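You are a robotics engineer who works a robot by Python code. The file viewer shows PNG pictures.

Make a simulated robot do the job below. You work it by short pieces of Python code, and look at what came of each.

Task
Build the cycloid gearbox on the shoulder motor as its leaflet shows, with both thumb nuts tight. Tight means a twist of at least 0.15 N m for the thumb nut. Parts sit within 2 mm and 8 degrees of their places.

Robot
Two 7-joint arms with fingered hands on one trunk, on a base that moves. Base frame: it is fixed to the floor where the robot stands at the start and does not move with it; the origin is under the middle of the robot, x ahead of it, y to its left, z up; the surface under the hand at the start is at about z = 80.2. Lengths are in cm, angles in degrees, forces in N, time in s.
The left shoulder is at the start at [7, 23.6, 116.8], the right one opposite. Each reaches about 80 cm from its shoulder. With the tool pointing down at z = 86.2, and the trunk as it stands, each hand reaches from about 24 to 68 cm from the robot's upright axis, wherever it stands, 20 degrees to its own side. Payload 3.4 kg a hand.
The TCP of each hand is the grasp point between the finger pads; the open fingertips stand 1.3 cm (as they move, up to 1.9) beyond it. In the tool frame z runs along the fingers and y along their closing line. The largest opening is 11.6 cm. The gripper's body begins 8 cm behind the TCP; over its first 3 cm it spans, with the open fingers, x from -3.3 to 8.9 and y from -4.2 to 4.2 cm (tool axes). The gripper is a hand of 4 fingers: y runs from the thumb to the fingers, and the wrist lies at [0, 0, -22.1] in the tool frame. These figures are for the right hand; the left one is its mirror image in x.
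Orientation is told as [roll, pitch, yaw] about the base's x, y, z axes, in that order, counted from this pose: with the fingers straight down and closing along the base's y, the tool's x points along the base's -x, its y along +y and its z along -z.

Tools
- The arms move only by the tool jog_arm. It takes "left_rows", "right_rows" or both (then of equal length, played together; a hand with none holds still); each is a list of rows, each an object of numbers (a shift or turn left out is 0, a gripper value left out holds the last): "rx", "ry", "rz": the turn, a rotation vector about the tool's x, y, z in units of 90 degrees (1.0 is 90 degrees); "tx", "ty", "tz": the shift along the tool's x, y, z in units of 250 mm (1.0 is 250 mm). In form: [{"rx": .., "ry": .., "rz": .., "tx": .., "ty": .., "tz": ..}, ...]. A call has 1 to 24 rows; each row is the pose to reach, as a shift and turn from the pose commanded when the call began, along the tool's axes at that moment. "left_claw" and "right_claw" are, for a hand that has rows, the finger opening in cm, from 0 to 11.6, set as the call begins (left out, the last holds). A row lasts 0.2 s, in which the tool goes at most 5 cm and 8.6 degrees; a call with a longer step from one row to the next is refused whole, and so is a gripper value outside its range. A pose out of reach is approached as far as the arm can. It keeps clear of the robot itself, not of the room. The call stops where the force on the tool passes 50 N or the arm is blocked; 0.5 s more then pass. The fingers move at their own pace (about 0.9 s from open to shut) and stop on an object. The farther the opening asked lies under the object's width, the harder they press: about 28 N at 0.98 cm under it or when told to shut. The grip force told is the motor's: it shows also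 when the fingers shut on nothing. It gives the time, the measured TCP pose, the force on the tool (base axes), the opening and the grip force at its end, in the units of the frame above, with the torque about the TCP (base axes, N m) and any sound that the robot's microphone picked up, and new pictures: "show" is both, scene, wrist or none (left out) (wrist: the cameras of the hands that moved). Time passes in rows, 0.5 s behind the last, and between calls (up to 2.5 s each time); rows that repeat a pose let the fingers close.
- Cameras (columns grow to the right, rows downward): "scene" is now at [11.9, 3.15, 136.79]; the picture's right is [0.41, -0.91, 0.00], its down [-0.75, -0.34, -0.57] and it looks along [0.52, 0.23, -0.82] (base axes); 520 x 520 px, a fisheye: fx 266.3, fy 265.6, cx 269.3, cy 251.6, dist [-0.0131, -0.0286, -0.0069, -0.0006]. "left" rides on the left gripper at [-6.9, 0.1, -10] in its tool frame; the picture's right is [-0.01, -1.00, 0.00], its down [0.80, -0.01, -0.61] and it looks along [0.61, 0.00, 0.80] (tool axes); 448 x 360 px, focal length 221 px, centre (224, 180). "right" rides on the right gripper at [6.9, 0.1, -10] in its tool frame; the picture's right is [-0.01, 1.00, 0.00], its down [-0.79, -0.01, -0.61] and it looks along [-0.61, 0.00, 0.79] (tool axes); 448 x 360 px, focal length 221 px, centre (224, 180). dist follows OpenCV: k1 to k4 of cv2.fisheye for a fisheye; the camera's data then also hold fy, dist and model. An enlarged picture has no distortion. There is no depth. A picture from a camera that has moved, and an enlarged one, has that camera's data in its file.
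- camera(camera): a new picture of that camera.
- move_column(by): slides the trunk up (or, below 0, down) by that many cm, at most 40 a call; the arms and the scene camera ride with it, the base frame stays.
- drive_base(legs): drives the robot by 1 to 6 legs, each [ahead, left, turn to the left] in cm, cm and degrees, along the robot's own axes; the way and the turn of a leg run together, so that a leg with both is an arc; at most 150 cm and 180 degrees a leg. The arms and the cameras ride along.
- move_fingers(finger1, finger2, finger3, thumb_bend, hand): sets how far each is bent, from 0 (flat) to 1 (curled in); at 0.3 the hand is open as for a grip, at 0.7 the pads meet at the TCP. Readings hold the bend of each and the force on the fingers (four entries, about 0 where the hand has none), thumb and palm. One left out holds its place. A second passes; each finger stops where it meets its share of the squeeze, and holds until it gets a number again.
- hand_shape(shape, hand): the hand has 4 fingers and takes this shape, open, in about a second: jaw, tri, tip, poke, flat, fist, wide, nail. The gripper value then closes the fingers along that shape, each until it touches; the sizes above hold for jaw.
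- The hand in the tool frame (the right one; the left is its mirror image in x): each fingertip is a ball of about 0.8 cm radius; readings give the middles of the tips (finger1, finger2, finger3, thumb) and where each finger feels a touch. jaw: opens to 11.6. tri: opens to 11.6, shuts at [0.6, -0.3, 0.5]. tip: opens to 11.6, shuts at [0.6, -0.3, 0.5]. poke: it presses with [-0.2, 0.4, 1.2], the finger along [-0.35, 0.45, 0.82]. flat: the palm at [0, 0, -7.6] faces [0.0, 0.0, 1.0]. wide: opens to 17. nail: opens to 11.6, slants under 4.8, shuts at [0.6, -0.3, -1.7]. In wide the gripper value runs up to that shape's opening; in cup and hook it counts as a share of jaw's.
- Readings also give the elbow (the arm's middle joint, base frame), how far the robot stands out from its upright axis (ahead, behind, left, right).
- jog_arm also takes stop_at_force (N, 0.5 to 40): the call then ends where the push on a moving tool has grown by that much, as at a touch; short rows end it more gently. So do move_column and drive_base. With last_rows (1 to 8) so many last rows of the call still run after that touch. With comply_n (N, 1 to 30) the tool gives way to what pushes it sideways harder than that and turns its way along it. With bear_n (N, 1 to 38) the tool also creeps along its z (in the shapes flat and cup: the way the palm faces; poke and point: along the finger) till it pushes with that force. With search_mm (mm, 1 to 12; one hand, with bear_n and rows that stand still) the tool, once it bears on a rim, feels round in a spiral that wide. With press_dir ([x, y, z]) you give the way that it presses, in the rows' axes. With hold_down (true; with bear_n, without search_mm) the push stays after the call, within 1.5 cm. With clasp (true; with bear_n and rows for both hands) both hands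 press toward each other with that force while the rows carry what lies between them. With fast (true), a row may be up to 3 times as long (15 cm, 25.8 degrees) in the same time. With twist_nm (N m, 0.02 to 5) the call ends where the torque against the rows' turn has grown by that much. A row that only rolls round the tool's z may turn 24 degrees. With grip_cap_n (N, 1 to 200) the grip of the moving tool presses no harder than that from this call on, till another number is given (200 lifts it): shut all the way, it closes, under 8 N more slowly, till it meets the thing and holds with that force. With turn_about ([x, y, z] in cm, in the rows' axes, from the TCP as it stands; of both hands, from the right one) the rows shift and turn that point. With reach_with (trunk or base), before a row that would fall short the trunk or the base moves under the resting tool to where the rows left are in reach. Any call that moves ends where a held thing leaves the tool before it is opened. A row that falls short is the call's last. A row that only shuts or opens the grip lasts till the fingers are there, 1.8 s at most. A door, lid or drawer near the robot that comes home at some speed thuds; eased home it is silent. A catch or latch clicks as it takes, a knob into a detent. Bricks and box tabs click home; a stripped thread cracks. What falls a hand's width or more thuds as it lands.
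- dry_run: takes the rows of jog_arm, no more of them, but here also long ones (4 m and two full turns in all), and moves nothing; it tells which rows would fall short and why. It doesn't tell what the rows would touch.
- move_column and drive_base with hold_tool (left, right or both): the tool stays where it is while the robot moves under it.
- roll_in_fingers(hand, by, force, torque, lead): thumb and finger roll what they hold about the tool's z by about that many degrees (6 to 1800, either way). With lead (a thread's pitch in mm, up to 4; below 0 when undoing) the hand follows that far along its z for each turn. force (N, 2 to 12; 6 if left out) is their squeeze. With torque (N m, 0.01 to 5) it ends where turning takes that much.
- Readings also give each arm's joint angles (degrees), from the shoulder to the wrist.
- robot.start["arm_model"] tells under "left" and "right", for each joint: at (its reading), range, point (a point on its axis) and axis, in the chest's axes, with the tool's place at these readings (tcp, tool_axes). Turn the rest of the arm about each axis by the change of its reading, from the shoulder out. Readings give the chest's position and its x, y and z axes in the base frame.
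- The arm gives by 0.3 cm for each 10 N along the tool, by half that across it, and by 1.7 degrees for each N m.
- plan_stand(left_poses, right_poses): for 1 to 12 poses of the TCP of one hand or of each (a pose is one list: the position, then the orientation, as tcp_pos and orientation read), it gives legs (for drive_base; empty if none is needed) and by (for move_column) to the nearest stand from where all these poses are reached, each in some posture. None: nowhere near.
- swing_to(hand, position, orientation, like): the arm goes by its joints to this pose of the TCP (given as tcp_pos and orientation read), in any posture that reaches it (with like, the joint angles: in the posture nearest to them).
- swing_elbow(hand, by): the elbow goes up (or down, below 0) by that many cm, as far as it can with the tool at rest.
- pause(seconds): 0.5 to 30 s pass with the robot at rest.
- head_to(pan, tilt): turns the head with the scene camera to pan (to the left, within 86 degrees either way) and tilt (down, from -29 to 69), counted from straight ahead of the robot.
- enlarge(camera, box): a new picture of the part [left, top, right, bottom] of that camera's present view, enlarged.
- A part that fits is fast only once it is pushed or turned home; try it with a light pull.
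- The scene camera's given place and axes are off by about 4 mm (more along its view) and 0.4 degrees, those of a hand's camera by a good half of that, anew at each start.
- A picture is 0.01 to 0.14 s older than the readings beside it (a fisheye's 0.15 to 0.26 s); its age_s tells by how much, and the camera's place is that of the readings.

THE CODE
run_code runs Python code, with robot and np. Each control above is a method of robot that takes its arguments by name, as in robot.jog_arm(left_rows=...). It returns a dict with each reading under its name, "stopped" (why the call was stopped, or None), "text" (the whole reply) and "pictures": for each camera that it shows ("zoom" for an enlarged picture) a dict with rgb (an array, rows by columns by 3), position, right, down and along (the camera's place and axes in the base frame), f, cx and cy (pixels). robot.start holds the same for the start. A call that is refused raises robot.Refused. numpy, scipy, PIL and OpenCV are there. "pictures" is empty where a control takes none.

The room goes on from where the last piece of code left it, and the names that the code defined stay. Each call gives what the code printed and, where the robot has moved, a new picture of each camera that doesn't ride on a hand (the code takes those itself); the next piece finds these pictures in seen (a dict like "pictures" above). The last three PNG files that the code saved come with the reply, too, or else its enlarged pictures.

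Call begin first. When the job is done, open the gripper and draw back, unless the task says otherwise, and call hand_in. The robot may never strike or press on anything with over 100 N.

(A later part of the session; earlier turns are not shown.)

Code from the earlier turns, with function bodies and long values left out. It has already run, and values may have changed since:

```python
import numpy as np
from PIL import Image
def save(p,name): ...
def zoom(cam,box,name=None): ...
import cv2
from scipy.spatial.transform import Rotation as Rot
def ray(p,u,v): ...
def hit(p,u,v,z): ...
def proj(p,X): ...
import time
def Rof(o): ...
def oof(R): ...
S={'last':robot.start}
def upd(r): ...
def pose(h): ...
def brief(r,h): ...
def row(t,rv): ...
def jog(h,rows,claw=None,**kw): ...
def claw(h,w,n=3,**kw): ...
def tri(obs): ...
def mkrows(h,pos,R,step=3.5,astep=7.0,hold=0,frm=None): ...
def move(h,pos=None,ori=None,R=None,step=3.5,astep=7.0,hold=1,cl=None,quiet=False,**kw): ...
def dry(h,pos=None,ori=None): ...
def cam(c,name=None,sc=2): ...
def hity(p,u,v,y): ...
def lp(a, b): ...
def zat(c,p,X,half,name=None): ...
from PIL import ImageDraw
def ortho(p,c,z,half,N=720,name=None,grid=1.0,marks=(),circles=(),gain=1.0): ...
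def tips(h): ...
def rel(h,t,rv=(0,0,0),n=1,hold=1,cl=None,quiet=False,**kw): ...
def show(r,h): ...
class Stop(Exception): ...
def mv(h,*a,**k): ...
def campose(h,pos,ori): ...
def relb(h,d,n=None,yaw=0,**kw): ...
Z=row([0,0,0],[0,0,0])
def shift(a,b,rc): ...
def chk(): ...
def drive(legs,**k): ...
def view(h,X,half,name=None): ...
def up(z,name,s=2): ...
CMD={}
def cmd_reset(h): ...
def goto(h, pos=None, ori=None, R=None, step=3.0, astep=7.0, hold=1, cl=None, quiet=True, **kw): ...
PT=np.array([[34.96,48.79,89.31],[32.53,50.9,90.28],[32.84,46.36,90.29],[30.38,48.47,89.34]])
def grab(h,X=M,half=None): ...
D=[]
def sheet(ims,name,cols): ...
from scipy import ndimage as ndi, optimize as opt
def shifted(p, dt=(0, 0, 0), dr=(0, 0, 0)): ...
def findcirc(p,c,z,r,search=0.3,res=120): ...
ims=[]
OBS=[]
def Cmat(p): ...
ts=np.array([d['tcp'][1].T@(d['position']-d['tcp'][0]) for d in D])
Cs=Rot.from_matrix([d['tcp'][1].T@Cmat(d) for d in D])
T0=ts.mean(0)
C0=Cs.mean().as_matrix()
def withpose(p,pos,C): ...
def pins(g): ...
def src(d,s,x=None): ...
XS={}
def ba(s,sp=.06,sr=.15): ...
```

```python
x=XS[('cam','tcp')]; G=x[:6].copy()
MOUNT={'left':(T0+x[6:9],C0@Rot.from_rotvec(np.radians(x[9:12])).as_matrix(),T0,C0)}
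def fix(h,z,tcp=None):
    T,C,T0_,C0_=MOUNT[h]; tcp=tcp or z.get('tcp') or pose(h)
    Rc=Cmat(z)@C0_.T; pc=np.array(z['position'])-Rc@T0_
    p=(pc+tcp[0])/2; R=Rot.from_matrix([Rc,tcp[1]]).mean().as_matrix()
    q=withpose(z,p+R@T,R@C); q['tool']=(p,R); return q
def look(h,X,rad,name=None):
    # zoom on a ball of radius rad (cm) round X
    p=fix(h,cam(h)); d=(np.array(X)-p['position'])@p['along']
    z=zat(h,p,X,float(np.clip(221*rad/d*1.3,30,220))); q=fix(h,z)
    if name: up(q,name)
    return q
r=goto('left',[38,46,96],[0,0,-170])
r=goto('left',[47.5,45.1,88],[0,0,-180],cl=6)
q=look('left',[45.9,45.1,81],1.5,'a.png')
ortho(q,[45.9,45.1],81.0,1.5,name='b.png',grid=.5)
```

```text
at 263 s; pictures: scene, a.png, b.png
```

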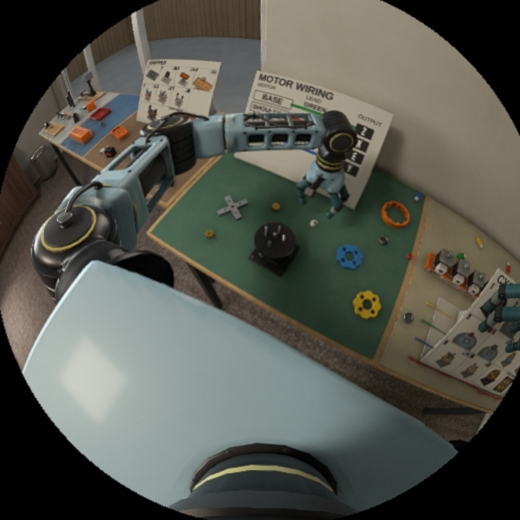

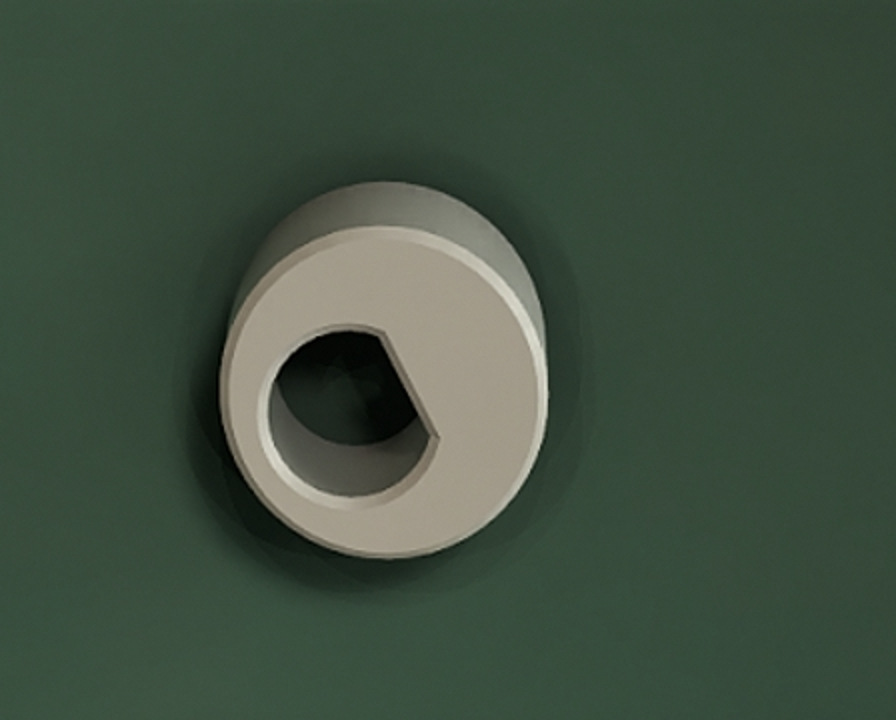

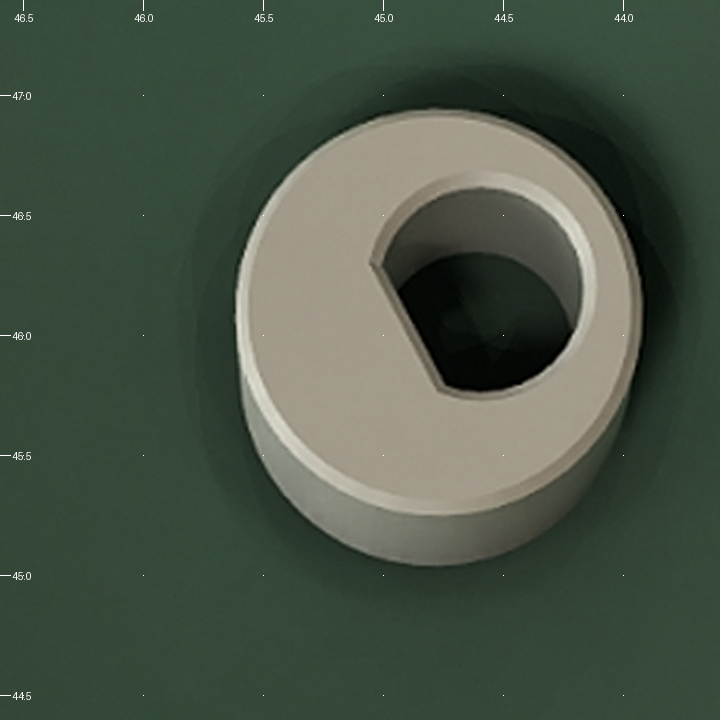

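```python
def arc(cx,cy,r,z,a0=0,a1=360,n=48,vis=0,sgn=1,w=1.):
    a=np.radians(a0+(a1-a0)*(np.arange(n)+.5)/n)
    P=np.stack([cx+r*np.cos(a),cy+r*np.sin(a),np.full(n,z)],1); N=sgn*np.stack([np.cos(a),np.sin(a),0*a],1)
    return P,N,np.full(n,vis),np.full(n,w)   # vis: 0 always, 1 only where the wall faces the camera
def seg(p0,p1,z,nrm,n=12,vis=0,w=1.):
    t=((np.arange(n)+.5)/n)[:,None]; P=np.c_[np.array(p0)*(1-t)+np.array(p1)*t,np.full(n,z)]
    return P,np.tile([nrm[0],nrm[1],0.],(n,1)),np.full(n,vis),np.full(n,w)
def cat(L): return tuple(np.concatenate([l[i] for l in L]) for i in range(4))
def camM(R=.845,c=.045,H=.8,rh=.425,fl=.325,e=.2,ch=.045):
    # origin: hole's centre on the top face; x toward the flat; outer centre at (e,0)
    L=[arc(e,0,R-c,0),arc(e,0,R,-c),arc(e,0,R,-H+c,vis=1)]
    for r_,f_,z_,v in [(rh+ch,fl+ch,0,0),(rh,fl,-ch,0),(rh,fl,-H+ch,1)]:
        a=np.degrees(np.arccos(f_/r_)); h=np.sqrt(r_**2-f_**2)
        L+=[arc(0,0,r_,z_,a,360-a,n=28,sgn=-1,vis=v,w=.5 if v else 1),seg((f_,-h),(f_,h),z_,(-1,0),vis=v,w=.3 if v else 1.5)]
    return cat(L)
def PR(x): return Rot.from_rotvec(np.radians([x[4],x[5],0])).as_matrix()@Rot.from_euler('z',x[3],degrees=True).as_matrix()
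def grads(p,s):
    key=('g',s)
    if key not in p:
        im=np.sqrt(p['rgb'].astype(np.float32)/255)*255
        im=cv2.GaussianBlur(im,(0,0),s)
        p[key]=(cv2.Sobel(im,cv2.CV_32F,1,0,ksize=3)/8*s,cv2.Sobel(im,cv2.CV_32F,0,1,ksize=3)/8*s)
    return p[key]
def mpts(p,Mo,x):
    P,N,vis,w=Mo; R=PR(x); X=P@R.T+x[:3]; Nw=N@R.T
    v=p['position']-X; v/=np.linalg.norm(v,axis=1)[:,None]; fac=(v*Nw).sum(1)
    w=w*np.where(vis==1,np.clip(fac*10,0,1),1)
    uv=proj(p,X); T=np.cross(R[:,2],Nw); t=proj(p,X+.01*T)-uv; n=np.stack([t[:,1],-t[:,0]],1); n/=np.linalg.norm(n,axis=1)[:,None]+1e-12
    return uv,n,w
def score(p,Mo,x,s,tau=6.):
    uv,n,w=mpts(p,Mo,x); gx,gy=grads(p,s); H,W=gx.shape[:2]
    u=uv[:,0]-.5; v=uv[:,1]-.5; ok=(u>2)&(u<W-3)&(v>2)&(v<H-3)
    u=np.clip(u,0,W-2); v=np.clip(v,0,H-2); i=v.astype(int); j=u.astype(int); a=(v-i)[:,None]; b=(u-j)[:,None]
    sm=lambda g:g[i,j]*(1-a)*(1-b)+g[i+1,j]*a*(1-b)+g[i,j+1]*(1-a)*b+g[i+1,j+1]*a*b
    g=np.linalg.norm(sm(gx)*n[:,:1]+sm(gy)*n[:,1:],axis=1)
    if 'mask' in p: ok&=p['mask'][i,j]
    return (np.log1p(g/tau)*w*ok).sum()/w.sum()
def fit(p,Mo,x0,free=(0,1,3),search=0.25,ysearch=0,scales=(2.5,1.2),prior=None,gs=0.03):
    x=np.array(x0,float); free=list(free)
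    if search:
        g=np.arange(-search,search+1e-6,gs); ys=[0] if not ysearch else np.arange(-ysearch,ysearch+.1,4)
        best=max((score(p,Mo,x+[a,b,0,c,0,0],scales[0]),a,b,c) for a in g for b in g for c in ys); x=x+[best[1],best[2],0,best[3],0,0]
    d=x[:3]-p['position']; d/=abs(d[2])
    B=np.diag([.02,.02,.1,2,2,2.]); B[2,:3]=-d*.1   # z moves along the ray
    B=B[free]
    for s in scales:
        xs=x.copy()
        def f(u):
            xx=xs+u@B; c=-score(p,Mo,xx,s)
            if prior is not None: c+=0.002*(((xx-np.array(x0))/prior)**2).sum()
            return c
        o=opt.minimize(f,np.zeros(len(free)),method='Nelder-Mead',options=dict(initial_simplex=np.r_[np.zeros((1,len(free))),np.eye(len(free))*.7],xatol=.01,fatol=1e-5,maxiter=1500))
        x=xs+o.x@B
    return x,-o.fun
def overlay(p,items,name,s=2,gain=1.):
    I=Image.fromarray((255*(p['rgb']/255.)**(1/gain)).astype(np.uint8)).resize((p['rgb'].shape[1]*s,p['rgb'].shape[0]*s),Image.BICUBIC); d=ImageDraw.Draw(I)
    for (Mo,x),col in zip(items,['magenta','cyan','yellow','lime']):
        uv,n,w=mpts(p,Mo,np.array(x,float))
        for (u,v),ww in zip(uv*s,w):
            if ww>.05: d.ellipse([u-1.5,v-1.5,u+.5,v+.5],fill=col)
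    I.save(name)
t=time.time()
xw,sc=fit(q,camM(),[46.21,44.59,81.0,117.7,0,0],search=.06); print(xw.round(3),sc,time.time()-t)
# free the sizes
names=['R','c','H','rh','fl','e','ch']; d0=np.array([.845,.045,.8,.425,.325,.2,.045])
def f(u): return -score(q,camM(*(d0+u[:7]*[.01,.01,.04,.01,.01,.01,.01])),xw+np.r_[u[7:9]*.01,0,u[9],0,0],1.2)
o=opt.minimize(f,np.zeros(10),method='Powell'); dW=d0+o.x[:7]*[.01,.01,.04,.01,.01,.01,.01]; xw=xw+np.r_[o.x[7:9]*.01,0,o.x[9],0,0]
print(dict(zip(names,dW.round(3))),xw.round(3),-o.fun)
overlay(q,[(camM(*dW),xw)],'a.png')
```

```text
[ 46.213  44.595  81.    119.827   0.      0.   ] 1.5874118016305048 0.24692535400390625
{'R': np.float64(0.847), 'c': np.float64(-0.001), 'H': np.float64(0.797), 'rh': np.float64(0.423), 'fl': np.float64(0.318), 'e': np.float64(0.201), 'ch': np.float64(0.0)} [ 46.194  44.595  81.    118.408   0.      0.   ] 2.1400687860003687
at 263 s; pictures: a.png
```

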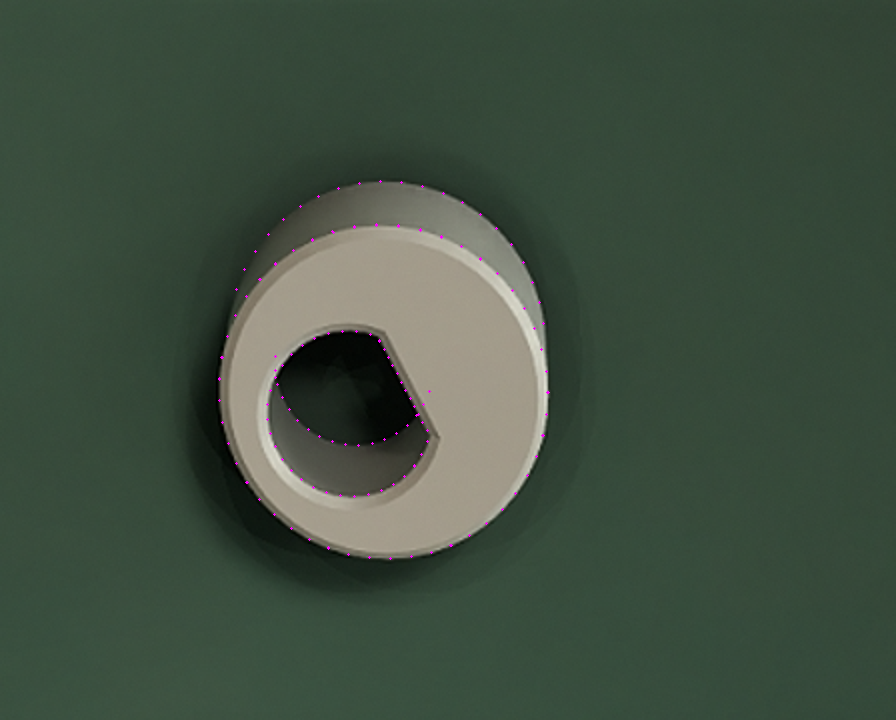

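```python
def camM2(R=.847,H=.8,rh=.423,fl=.32,e=.2):
    L=[arc(e,0,R,0,n=72),arc(e,0,R,-H,vis=1,n=60)]
    a=np.degrees(np.arccos(fl/rh)); h=np.sqrt(rh**2-fl**2)
    for z_,v in [(0,0),(-H,1)]:
        L+=[arc(0,0,rh,z_,a,360-a,n=32,sgn=-1,vis=v,w=.4 if v else 1),seg((fl,-h),(fl,h),z_,(-1,0),n=16,vis=v,w=.2 if v else 1.5)]
    return cat(L)
MW=camM2()
def yawof(R): return np.degrees(np.arctan2(-R[1,0],-R[0,0]))
def wrap(a,m=360): return (a+m/2)%m-m/2
def step(h,d=(0,0,0),yaw=0,about=None,**kw):
    # relative move in base axes from the commanded pose; about: tool-frame point kept as the pivot
    p,R=CMD[h]; R2=Rot.from_euler('z',yaw,degrees=True).as_matrix()@R
    p2=p+np.array(d,float)
    if about is not None: p2=p2+R@about-R2@about
    return goto(h,p2,R=R2,**kw)
PIN=np.array([-1.9,0,0.5])
def centre(x,e=.2): return x[:3]+PR(x)@[e,0,0]
def over(h,X,yaw,z,pt=PIN,**kw):
    R=Rof([0,0,yaw]); p=np.array([X[0],X[1],0])-R@[pt[0],pt[1],0]; p[2]=z
    return goto(h,p,R=R,**kw)
cmd_reset('left')
r=over('left',centre(xw),-196.6,83.2,cl=2.9,step=1.5,quiet=False)
for i in range(3):
    q=look('left',centre(xw),1.4); xw,sc=fit(q,MW,np.r_[xw[:2],81.03,xw[3],0,0],search=.25)
    p,R=q['tool']; d=centre(xw)-(p+R@PIN); dy=wrap(xw[3]-yawof(R)-(-85.8+40.8))
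    print(xw.round(3),round(sc,2),'d',d.round(3),'dyaw',round(dy,2))
    if np.hypot(*d[:2])<.04 and abs(dy)<1: break
    step('left',[d[0],d[1],0],dy,about=PIN)
overlay(q,[(MW,xw)],'a.png'); cam('left','b.png')
```

```text
t 264.5 stop None pos [47.9, 44.03, 83.16] ori [0.2, -0.3, 163.2] F [-0.1, -0.1, 0.0] T [0.01, 0.01, -0.03] w 3.0 gf 0.0
[ 46.122  44.593  81.03  117.895   0.      0.   ] 1.86 d [-0.002  0.142 -1.625] dyaw -0.27
[ 46.05   44.685  81.03  117.46    0.      0.   ] 1.98 d [ 0.036 -0.127 -1.629] dyaw -0.74
[ 46.046  44.6    81.03  117.65    0.      0.   ] 1.91 d [-0.047  0.07  -1.449] dyaw 0.39
at 266 s; pictures: scene, a.png, b.png
```

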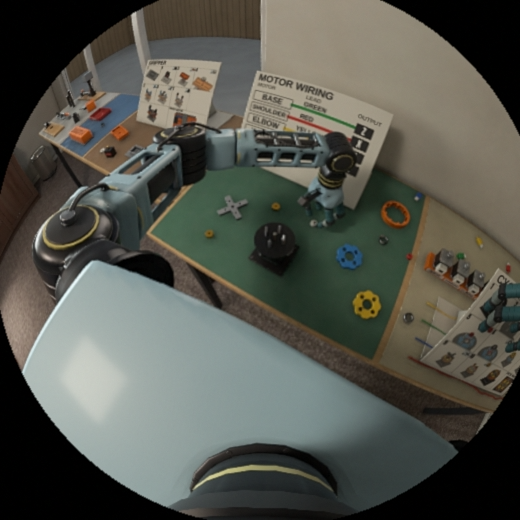

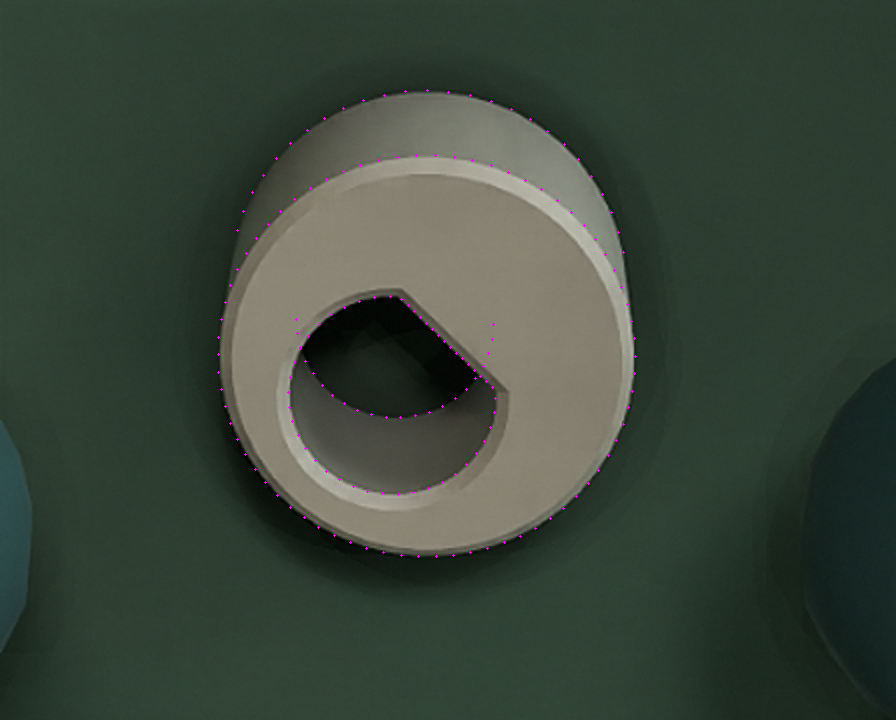

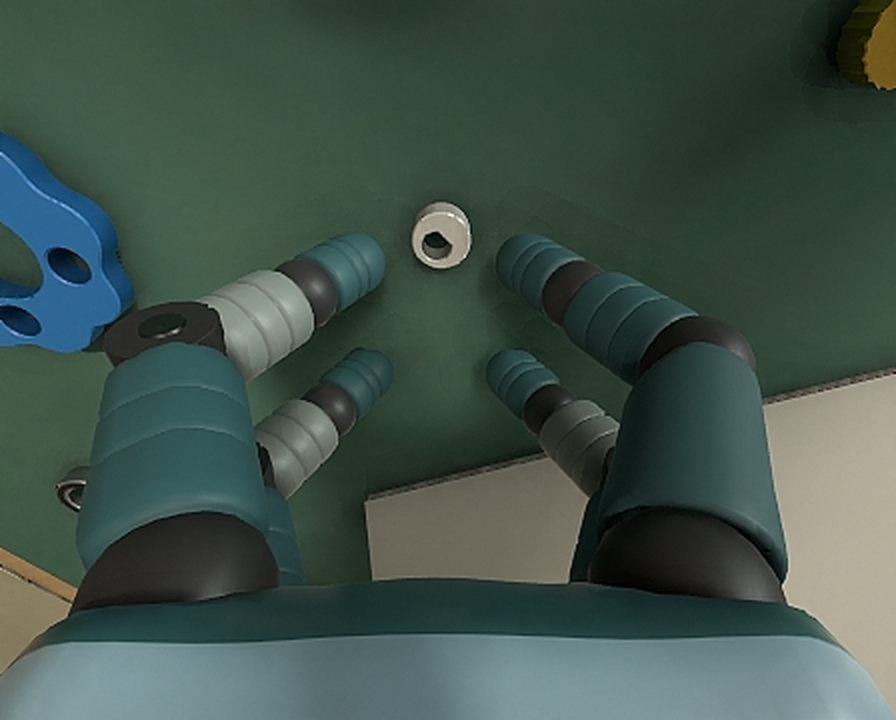

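```python
def meas():
    global xw
    q=look('left',centre(xw),1.4); x,sc=fit(q,MW,np.r_[xw[:2],81.03,xw[3],0,0],search=.24,free=(0,1,2,3),gs=.04)
    p,R=q['tool']; return (p+R@PIN)-centre(x),np.array(S['last']['left_tcp_pos'])
m0,_=meas(); c0=CMD['left'][0].copy(); r0=pose('left')[0]
for d,hold in [((0,0,0),1),((0,0,0),1),((0,0,0),5),((.05,0,0),1),((.05,0,0),1),((.05,0,0),1),((-.05,0,0),1),((-.05,0,0),1),((-.05,0,0),1),((0,.05,0),1),((0,.05,0),1),((0,-.1,0),1),((0,0,.3),1),((0,0,.3),1),((0,0,-.3),1),((0,0,-.3),1),((0,0,-.1),1),((0,0,-.1),1),((0,0,.2),6)]:
    step('left',d,hold=hold); m,rd=meas(); c=CMD['left'][0]-c0
    print(d,'err by picture',(m-m0-c).round(3),'err by reading',(rd-r0-c).round(2),S['last']['left_orientation'])
```

```text
(0, 0, 0) err by picture [-0.026  0.016 -0.004] err by reading [-0.02  0.01  0.  ] [0.2, -0.4, 162.6]
(0, 0, 0) err by picture [-0.028  0.012  0.008] err by reading [-0.02  0.    0.  ] [0.2, -0.4, 162.6]
(0, 0, 0) err by picture [-0.03   0.008  0.009] err by reading [-0.03  0.    0.  ] [0.2, -0.4, 162.6]
(0.05, 0, 0) err by picture [-0.051  0.034  0.04 ] err by reading [-0.05  0.02  0.03] [0.2, -0.4, 162.6]
(0.05, 0, 0) err by picture [-0.042  0.077  0.006] err by reading [0.02 0.04 0.02] [0.2, -0.4, 162.6]
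(0.05, 0, 0) err by picture [0.007 0.03  0.022] err by reading [ 0.07 -0.05 -0.04] [0.2, -0.4, 162.6]
(-0.05, 0, 0) err by picture [0.036 0.005 0.063] err by reading [ 0.1  -0.08  0.  ] [0.2, -0.4, 162.6]
(-0.05, 0, 0) err by picture [0.004 0.067 0.123] err by reading [ 0.   -0.02  0.13] [0.2, -0.4, 162.6]
(-0.05, 0, 0) err by picture [-0.043  0.064  0.142] err by reading [ 0.05 -0.1   0.17] [0.2, -0.4, 162.6]
(0, 0.05, 0) err by picture [0.012 0.043 0.104] err by reading [0.03 0.02 0.09] [0.2, -0.4, 162.6]
(0, 0.05, 0) err by picture [ 0.017 -0.015  0.072] err by reading [ 0.03 -0.03  0.07] [0.2, -0.4, 162.6]
(0, -0.1, 0) err by picture [0.017 0.086 0.074] err by reading [0.02 0.07 0.07] [0.2, -0.4, 162.6]
(0, 0, 0.3) err by picture [-0.055  0.06  -0.071] err by reading [-0.07 -0.12 -0.05] [0.2, -0.4, 162.6]
(0, 0, 0.3) err by picture [ 0.041  0.002 -0.015] err by reading [ 0.08 -0.23  0.06] [0.2, -0.4, 162.6]
(0, 0, -0.3) err by picture [ 0.006 -0.014  0.008] err by reading [ 0.04 -0.1   0.04] [0.2, -0.4, 162.6]
(0, 0, -0.3) err by picture [0.017 0.038 0.013] err by reading [ 0.03 -0.12  0.  ] [0.2, -0.4, 162.6]
(0, 0, -0.1) err by picture [0.021 0.091 0.111] err by reading [ 0.04 -0.07  0.1 ] [0.2, -0.4, 162.6]
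(0, 0, -0.1) err by picture [-0.003  0.071  0.136] err by reading [ 0.01 -0.09  0.15] [0.2, -0.4, 162.6]
(0, 0, 0.2) err by picture [-0.093  0.034  0.086] err by reading [-0.06  0.01  0.06] [0.2, -0.4, 162.6]
at 278 s; pictures: scene, 378_zoom.png, 381_zoom.png, 384_zoom.png
```

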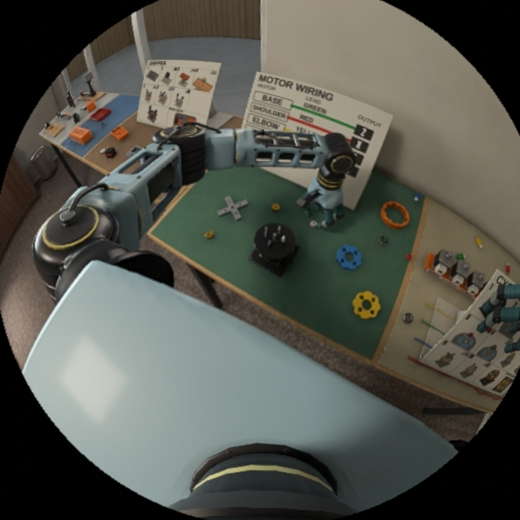

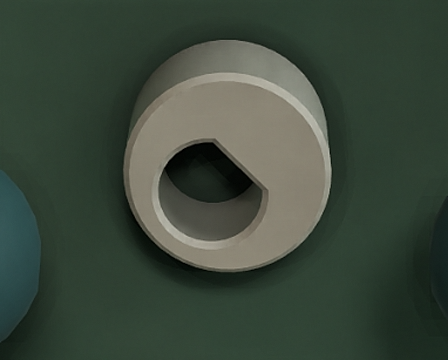

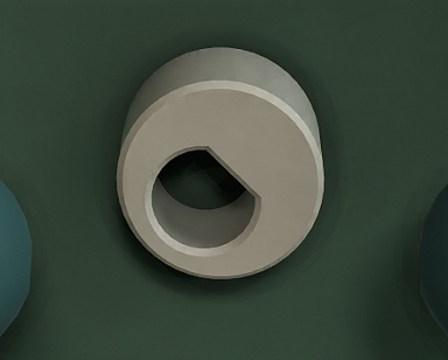

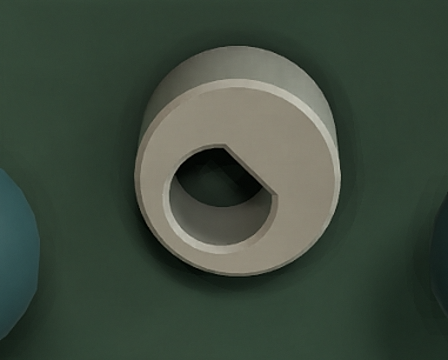

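```python
def touch(h,dz,f=2.5,n=None):
    p,R=CMD[h]; n=n or int(max(2,np.ceil(dz/.1))); n=min(n,23)
    r=rel(h,R.T@np.array([0,0,-dz]),n=n,stop_at_force=f,quiet=True)
    if r['stopped']:
        pm,_=pose(h); CMD[h]=(np.array([p[0],p[1],pm[2]]),R)
    else: CMD[h]=(p+[0,0,-dz],R)
    return r
def hold(h,n=3,**kw):
    return jog(h,[Z]*n,**kw)
for dz in [-.7,-.4,-.25]:
    m,_=meas(); print(m.round(3))
    step('left',[-.8*m[0],-.8*m[1],dz])
m,_=meas(); print(m.round(3))
r=touch('left',.8); brief(r,'left')
r=hold('left',5,bear_n=3); brief(r,'left')
m,_=meas(); print(m.round(3))
q=look('left',centre(xw),2.4,'a.png')
```

```text
[-0.136  0.014  1.662]
[0.027 0.011 0.977]
[ 0.042 -0.105  0.616]
[-0.006  0.019  0.314]
t 281.7 stop stopped in row 4 (left hand): the force on the tool changed by as much as was asked; the commanded pose now lies on the row's line, as far along as the tool got pos [47.87, 44.3, 81.38] ori [0.2, -0.4, 162.6] F [-0.4, -0.3, -0.5] T [0.01, 0.03, -0.01] w 2.99 gf 0.1
t 281.7 stop stopped in row 4 (left hand): the force on the tool changed by as much as was asked; the commanded pose now lies on the row's line, as far along as the tool got pos [47.87, 44.3, 81.38] ori [0.2, -0.4, 162.6] F [-0.4, -0.3, -0.5] T [0.01, 0.03, -0.01] w 2.99 gf 0.1
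t 283.2 stop None pos [47.84, 44.31, 81.38] ori [0.0, -0.2, 162.8] F [-1.2, 0.6, 4.9] T [0.05, -0.06, 0.02] w 2.93 gf 0.1
[-0.07   0.115  0.133]
at 283 s; pictures: scene, a.png
```

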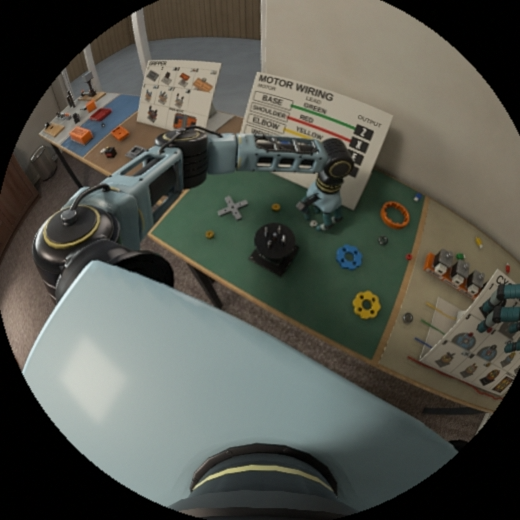

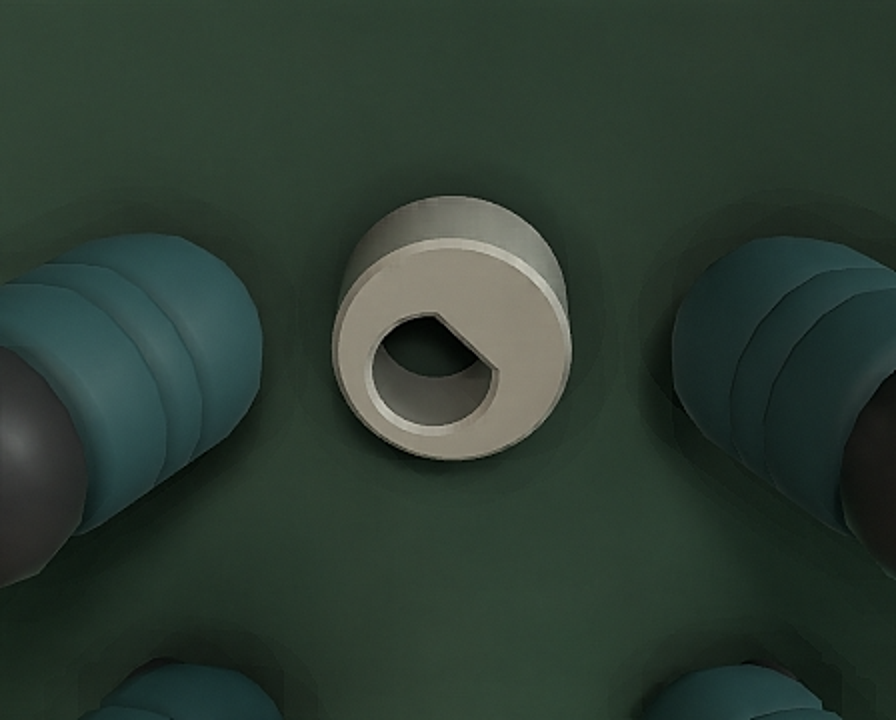

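```python
r=hold('left',8,claw=0.6,grip_cap_n=5,bear_n=3); show(r,'left')
def inhand(h,Mo,xt,rad,search=.12,name=None,free=(0,1,2,3,4,5),ysearch=0):
    # xt: guess in an upright frame of the tool: offset from TCP (tool axes), yaw rel. to tool yaw
    p,R=fix(h,cam(h))['tool']
    q=look(h,p+R@xt[:3],rad); p,R=q['tool']
    x0=np.r_[p+R@xt[:3],xt[3]+yawof(R),0,0]
    x,sc=fit(q,Mo,x0,search=search,ysearch=ysearch,free=(0,1,2,3)); x,sc=fit(q,Mo,x,search=0,free=free)
    n=R.T@PR(x)[:,2]
    out=np.r_[R.T@(x[:3]-p),wrap(x[3]-yawof(R)),np.degrees(n[:2])]
    if name: overlay(q,[(Mo,x)],name)
    print('in hand',out.round(3),round(sc,2)); return out,q,x
xt0=np.r_[-1.9+.14,.14,.6,-45,0,0]
xt,q,x=inhand('left',MW,xt0,1.4,search=.24,name='a.png',ysearch=8)
cmd_reset('left')
r=step('left',[0,0,1.0],step=.4,hold=2); brief(r,'left'); print(r['left_finger forces'])
xt,q,x=inhand('left',MW,xt,1.4,name='b.png')
```

```text
t: 286.0
left_tcp_pos: [47.88, 44.3, 81.56]
left_orientation: [0.1, -0.4, 162.7]
left_wrist_force: [-1.2, -1.2, 2.6]
left_mean force: [0.5, 0.19, 3.54]
left_torque: [0.03, 0.03, -0.01]
left_grip_width: 1.48
left_gripper_force: 4.7
left_shape: jaw
left_bend: [0.66, 0.71, 0.71, 0.64]
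left_finger forces: [4.8, 0.0, 0.0, 0.1, 4.8, 0.1]
left_fingertips: [[-1.86, 1.43, 0.37], [1.85, 0.75, 0.11], [1.86, -0.66, 0.15], [-1.84, -1.54, 0.35]]
left_touch: [[-1.77, 0.88, 0.58], -, -, [-1.77, -1.03, 0.59]]
left_joint angles: [64.2, 31.2, -82.4, 76.9, 70.0, -79.5, -60.9]
left_elbow: [25.31, 63.8, 110.51]
left joints allow a turn about the tool's z of: [110.0, -270.0]
in hand [ -1.677   0.088   0.608 -44.41   -0.456   0.14 ] 1.59
t 287.9 stop stopped in row 5 (left hand): the held thing left the tool; the commanded pose is now the measured one pos [47.99, 44.36, 82.44] ori [0.0, -0.3, 162.7] F [-0.4, 0.6, -0.9] T [-0.02, 0.01, -0.02] w 0.65 gf 0.0
Traceback (most recent call last):
  File "code53", line 16, in <module>
    r=step('left',[0,0,1.0],step=.4,hold=2); brief(r,'left'); print(r['left_finger forces'])
  File "code50", line 16, in step
    return goto(h,p2,R=R2,**kw)
  File "code44", line 16, in goto
    brief(r,h); cmd_reset(h); raise Stop(r['stopped'])
                              ^^^^^^^^^^^^^^^^^^^^^^^^
Stop: stopped in row 5 (left hand): the held thing left the tool; the commanded pose is now the measured one
at 288 s; pictures: scene, a.png
```

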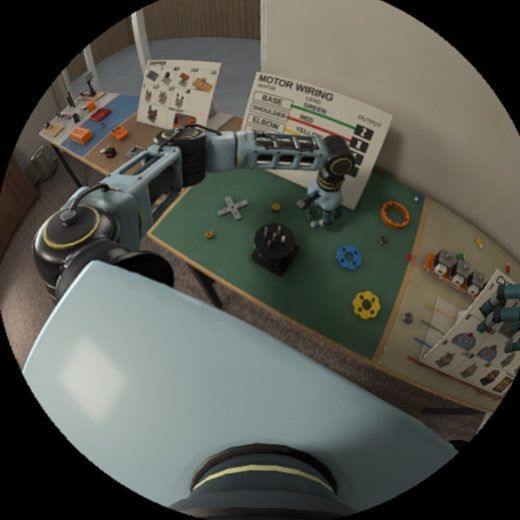

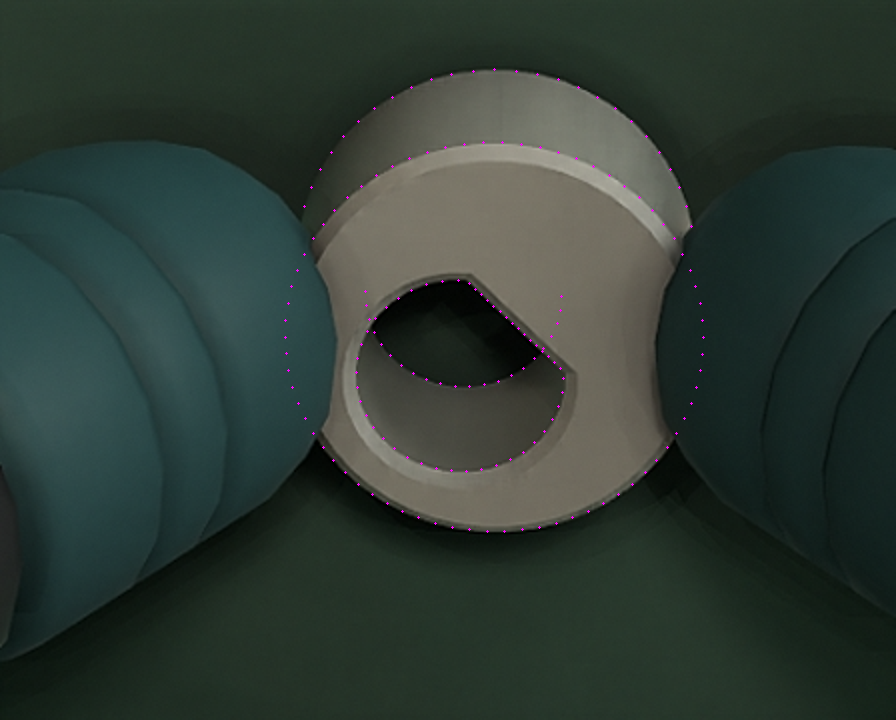

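```python
r=hold('left',3,claw=3.0); cam('left','a.png'); show(r,'left')
```

```text
t: 289.0
left_tcp_pos: [47.99, 44.36, 82.44]
left_orientation: [0.0, -0.3, 162.7]
left_wrist_force: [0.1, 0.2, -0.1]
left_mean force: [-0.12, 0.12, 0.1]
left_torque: [0.02, 0.01, 0.02]
left_grip_width: 2.95
left_gripper_force: 0.0
left_shape: jaw
left_bend: [0.6, 0.6, 0.6, 0.6]
left_finger forces: [0.0, 0.0, 0.1, 0.0, 0.0, 0.1]
left_fingertips: [[-1.94, 2.26, 0.47], [1.89, 2.25, 0.52], [1.86, -2.26, 0.48], [-1.89, -2.37, 0.5]]
left_joint angles: [64.9, 31.7, -81.9, 78.1, 70.3, -80.5, -60.4]
left_elbow: [25.37, 64.24, 110.58]
left joints allow a turn about the tool's z of: [110.0, -240.0]
at 289 s; pictures: scene, a.png
```

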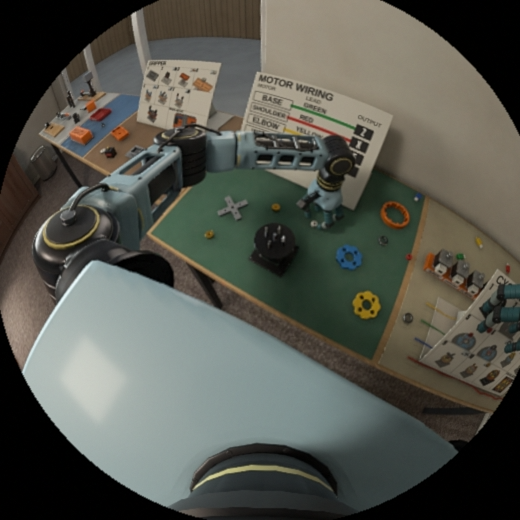

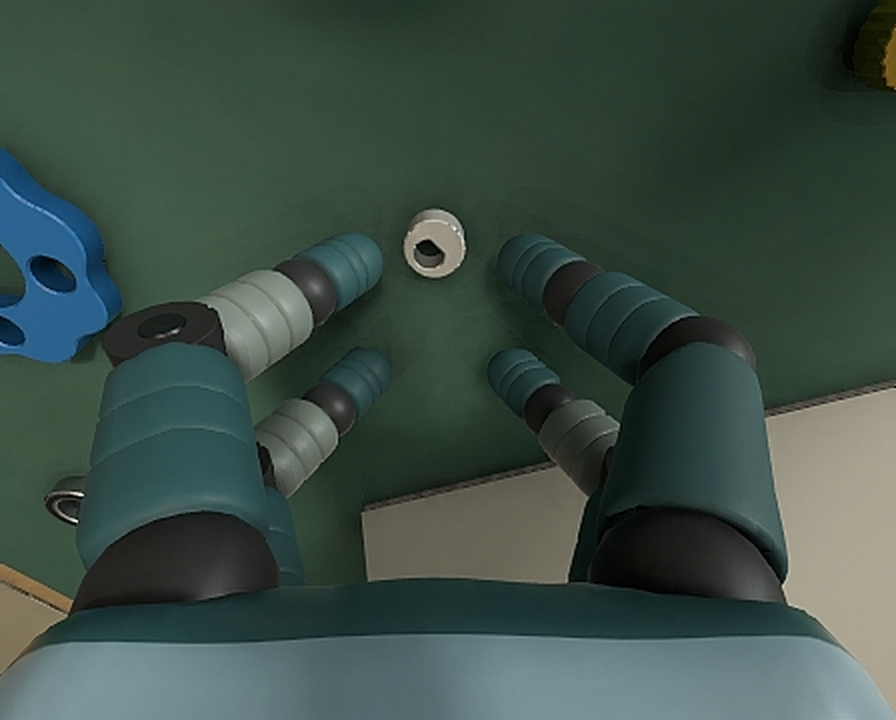

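```python
cmd_reset('left')
step('left',[0,0,2.0])
r=upd(robot.hand_shape(shape='nail',hand='left')); r=hold('left',4,claw=2.7); print(r['left_fingertips'])
q=look('left',centre(xw),1.6); xw,sc=fit(q,MW,np.r_[xw[:2],81.03,xw[3],0,0],search=.45,ysearch=12,gs=.04); print(xw.round(2),sc)
PINN=np.array([-1.9,0,-1.75])
def measn(pt):
    global xw
    q=look('left',centre(xw),1.4); x,sc=fit(q,MW,np.r_[xw[:2],81.03,xw[3],0,0],search=.24,free=(0,1,2,3),gs=.04)
    p,R=q['tool']; return (p+R@pt)-centre(x),wrap(x[3]-yawof(R)+45)
over('left',centre(xw),xw[3]+45,81.2,step=1)
for dz in [-.8,-.4,-.25]:
    m,dy=measn(PINN); print(m.round(3),dy)
    step('left',[-.8*m[0],-.8*m[1],dz])
r=touch('left',1.0); brief(r,'left')
r=hold('left',5,bear_n=3); brief(r,'left')
m,dy=measn(PINN); print(m.round(3),dy)
q=look('left',centre(xw),2.4,'a.png')
```

```text
[[-1.93, 2.19, -1.75], [1.9, 2.18, -1.73], [1.87, -2.02, -1.68], [-1.86, -2.15, -1.73]]
[ 45.97  44.51  81.03 117.34   0.     0.  ] 1.9896899847705907
[-0.288 -0.055  2.031] 0.9281218121703887
[-0.135 -0.049  1.257] 0.7473340033374711
[ 0.008 -0.043  0.786] 0.6283187576473779
t 297.9 stop stopped in row 6 (left hand): the force on the tool changed by as much as was asked; the commanded pose now lies on the row's line, as far along as the tool got pos [47.85, 43.94, 79.45] ori [0.0, 0.2, 162.2] F [0.3, 1.1, -0.1] T [0.01, -0.01, 0.0] w 2.73 gf 0.0
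t 297.9 stop stopped in row 6 (left hand): the force on the tool changed by as much as was asked; the commanded pose now lies on the row's line, as far along as the tool got pos [47.85, 43.94, 79.45] ori [0.0, 0.2, 162.2] F [0.3, 1.1, -0.1] T [0.01, -0.01, 0.0] w 2.73 gf 0.0
t 299.1 stop None pos [47.81, 44.08, 79.34] ori [0.0, 0.2, 162.2] F [0.5, -0.6, 2.3] T [0.01, 0.05, 0.01] w 2.69 gf 0.1
[ 0.013 -0.021  0.194] 0.7172691827277333
at 299 s; pictures: scene, a.png
```

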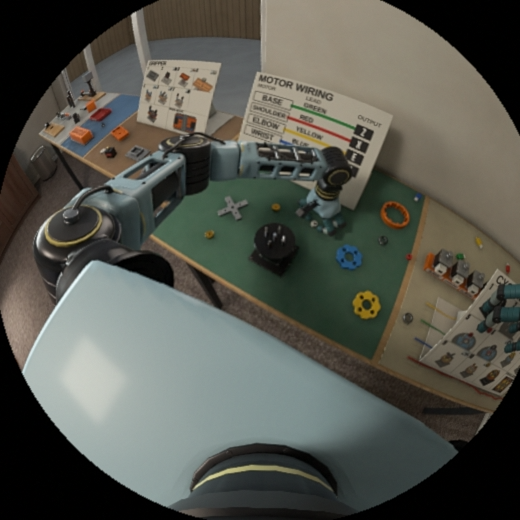

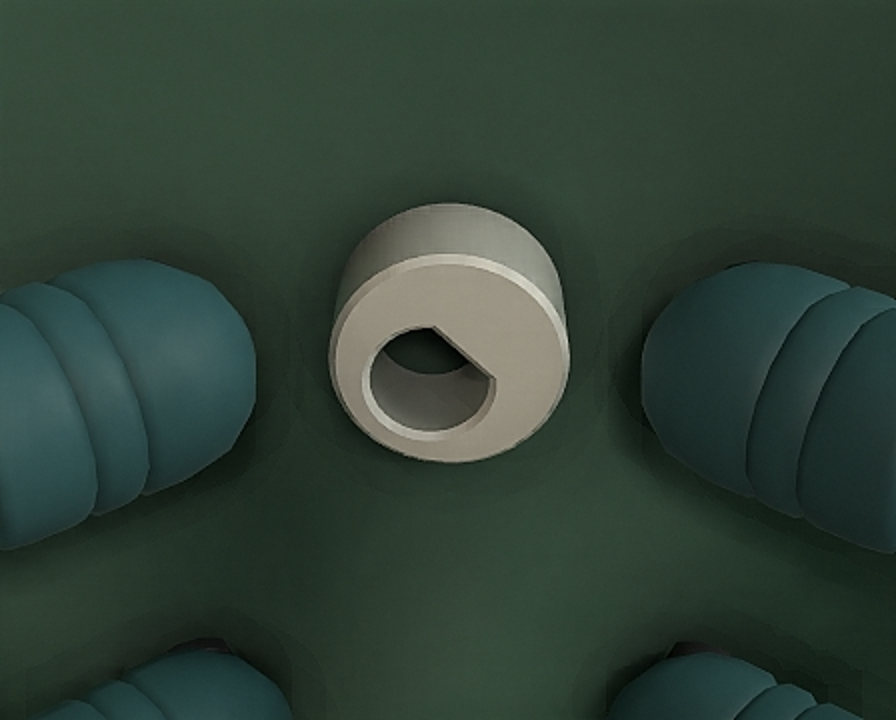

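```python
r=hold('left',6,claw=0.6,grip_cap_n=5,bear_n=3); show(r,'left')
xt0=np.r_[-1.9+.14,.14,-1.55,-45,0,0]
xt,q,x=inhand('left',MW,xt0,1.4,search=.24,name='a.png',ysearch=8)
q=look('left',x[:3],2.4,'b.png')
```

```text
t: 301.4
left_tcp_pos: [47.82, 44.05, 79.38]
left_orientation: [-0.1, 0.2, 162.2]
left_wrist_force: [1.6, 1.0, 4.0]
left_mean force: [0.0, 0.43, 3.9]
left_torque: [0.06, 0.09, -0.01]
left_grip_width: 1.3
left_gripper_force: 4.7
left_shape: nail
left_bend: [0.72, 0.74, 0.74, 0.48]
left_finger forces: [4.6, 0.0, 0.1, 0.0, 6.8, 0.0]
left_fingertips: [[-1.87, 1.41, -1.76], [1.88, 1.16, -1.87], [1.86, -1.08, -2.01], [-1.95, -1.49, -1.82]]
left_touch: [[-1.87, 0.78, -1.69], -, -, [-1.92, -0.96, -1.38]]
left_joint angles: [61.8, 29.7, -82.4, 74.3, 67.9, -76.9, -62.0]
left_elbow: [25.05, 63.4, 109.18]
left joints allow a turn about the tool's z of: [110.0, -270.0]
in hand [-1.7550e+00  6.3000e-02 -1.6380e+00 -4.3887e+01  1.3400e-01  1.8000e-02] 1.59
at 301 s; pictures: scene, a.png, b.png
```

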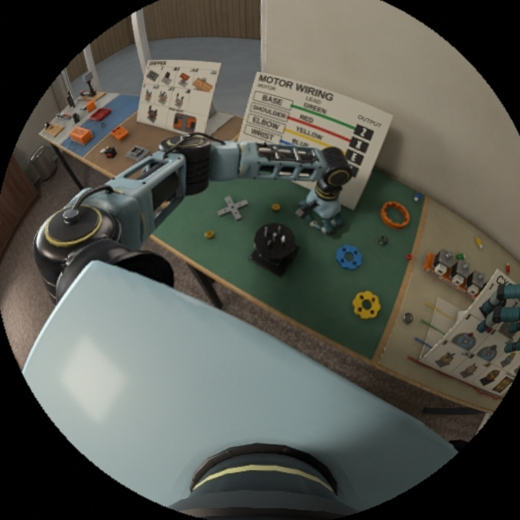

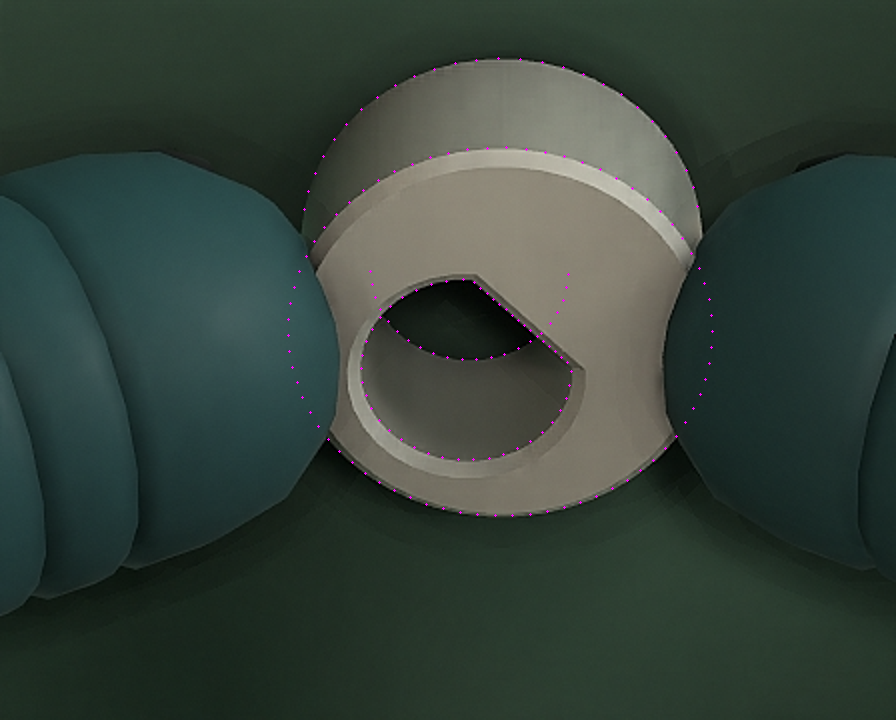

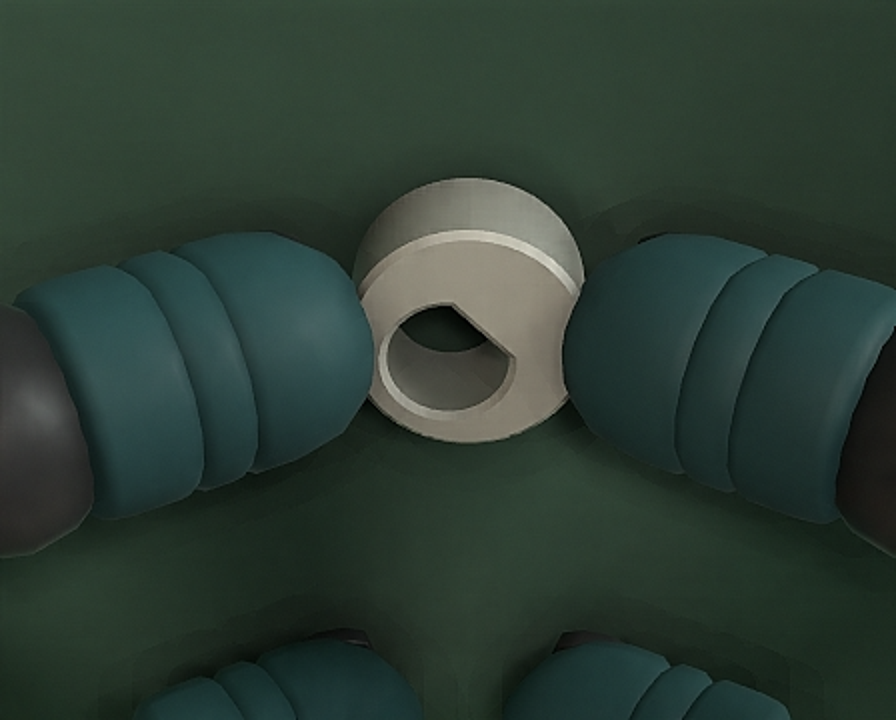

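```python
cmd_reset('left')
r=step('left',[0,0,.8],hold=2); brief(r,'left'); print(r['left_finger forces'],r['left_touch'],r['left_fingertips'])
xt,q,x=inhand('left',MW,xt,1.4,name='a.png')
for i in range(2):
    r=upd(robot.pause(seconds=3)); xt,q,x=inhand('left',MW,xt,1.4,name='b.png')
```

```text
t 302.6 stop None pos [47.92, 44.03, 80.0] ori [0.0, 0.2, 162.2] F [0.1, -0.6, -0.3] T [0.04, 0.01, 0.01] w 0.95 gf 4.5
[3.4, 0.0, 0.0, 0.0, 3.2, 0.0] [[-1.85, 0.96, -0.94], None, None, [-1.83, -0.69, -1.57]] [[-1.85, 1.18, -1.8], [1.95, 0.88, -2.01], [1.79, -1.0, -2.01], [-1.9, -1.19, -1.95]]
in hand [ -1.909   0.227  -1.506 -44.896  -2.597  17.778] 0.87
in hand [ -1.752   0.212  -1.123 -44.862  -0.266  20.027] 1.17
in hand [ -1.752   0.211  -1.123 -44.407  -0.165  19.901] 1.17
at 309 s; pictures: scene, a.png, b.png
```

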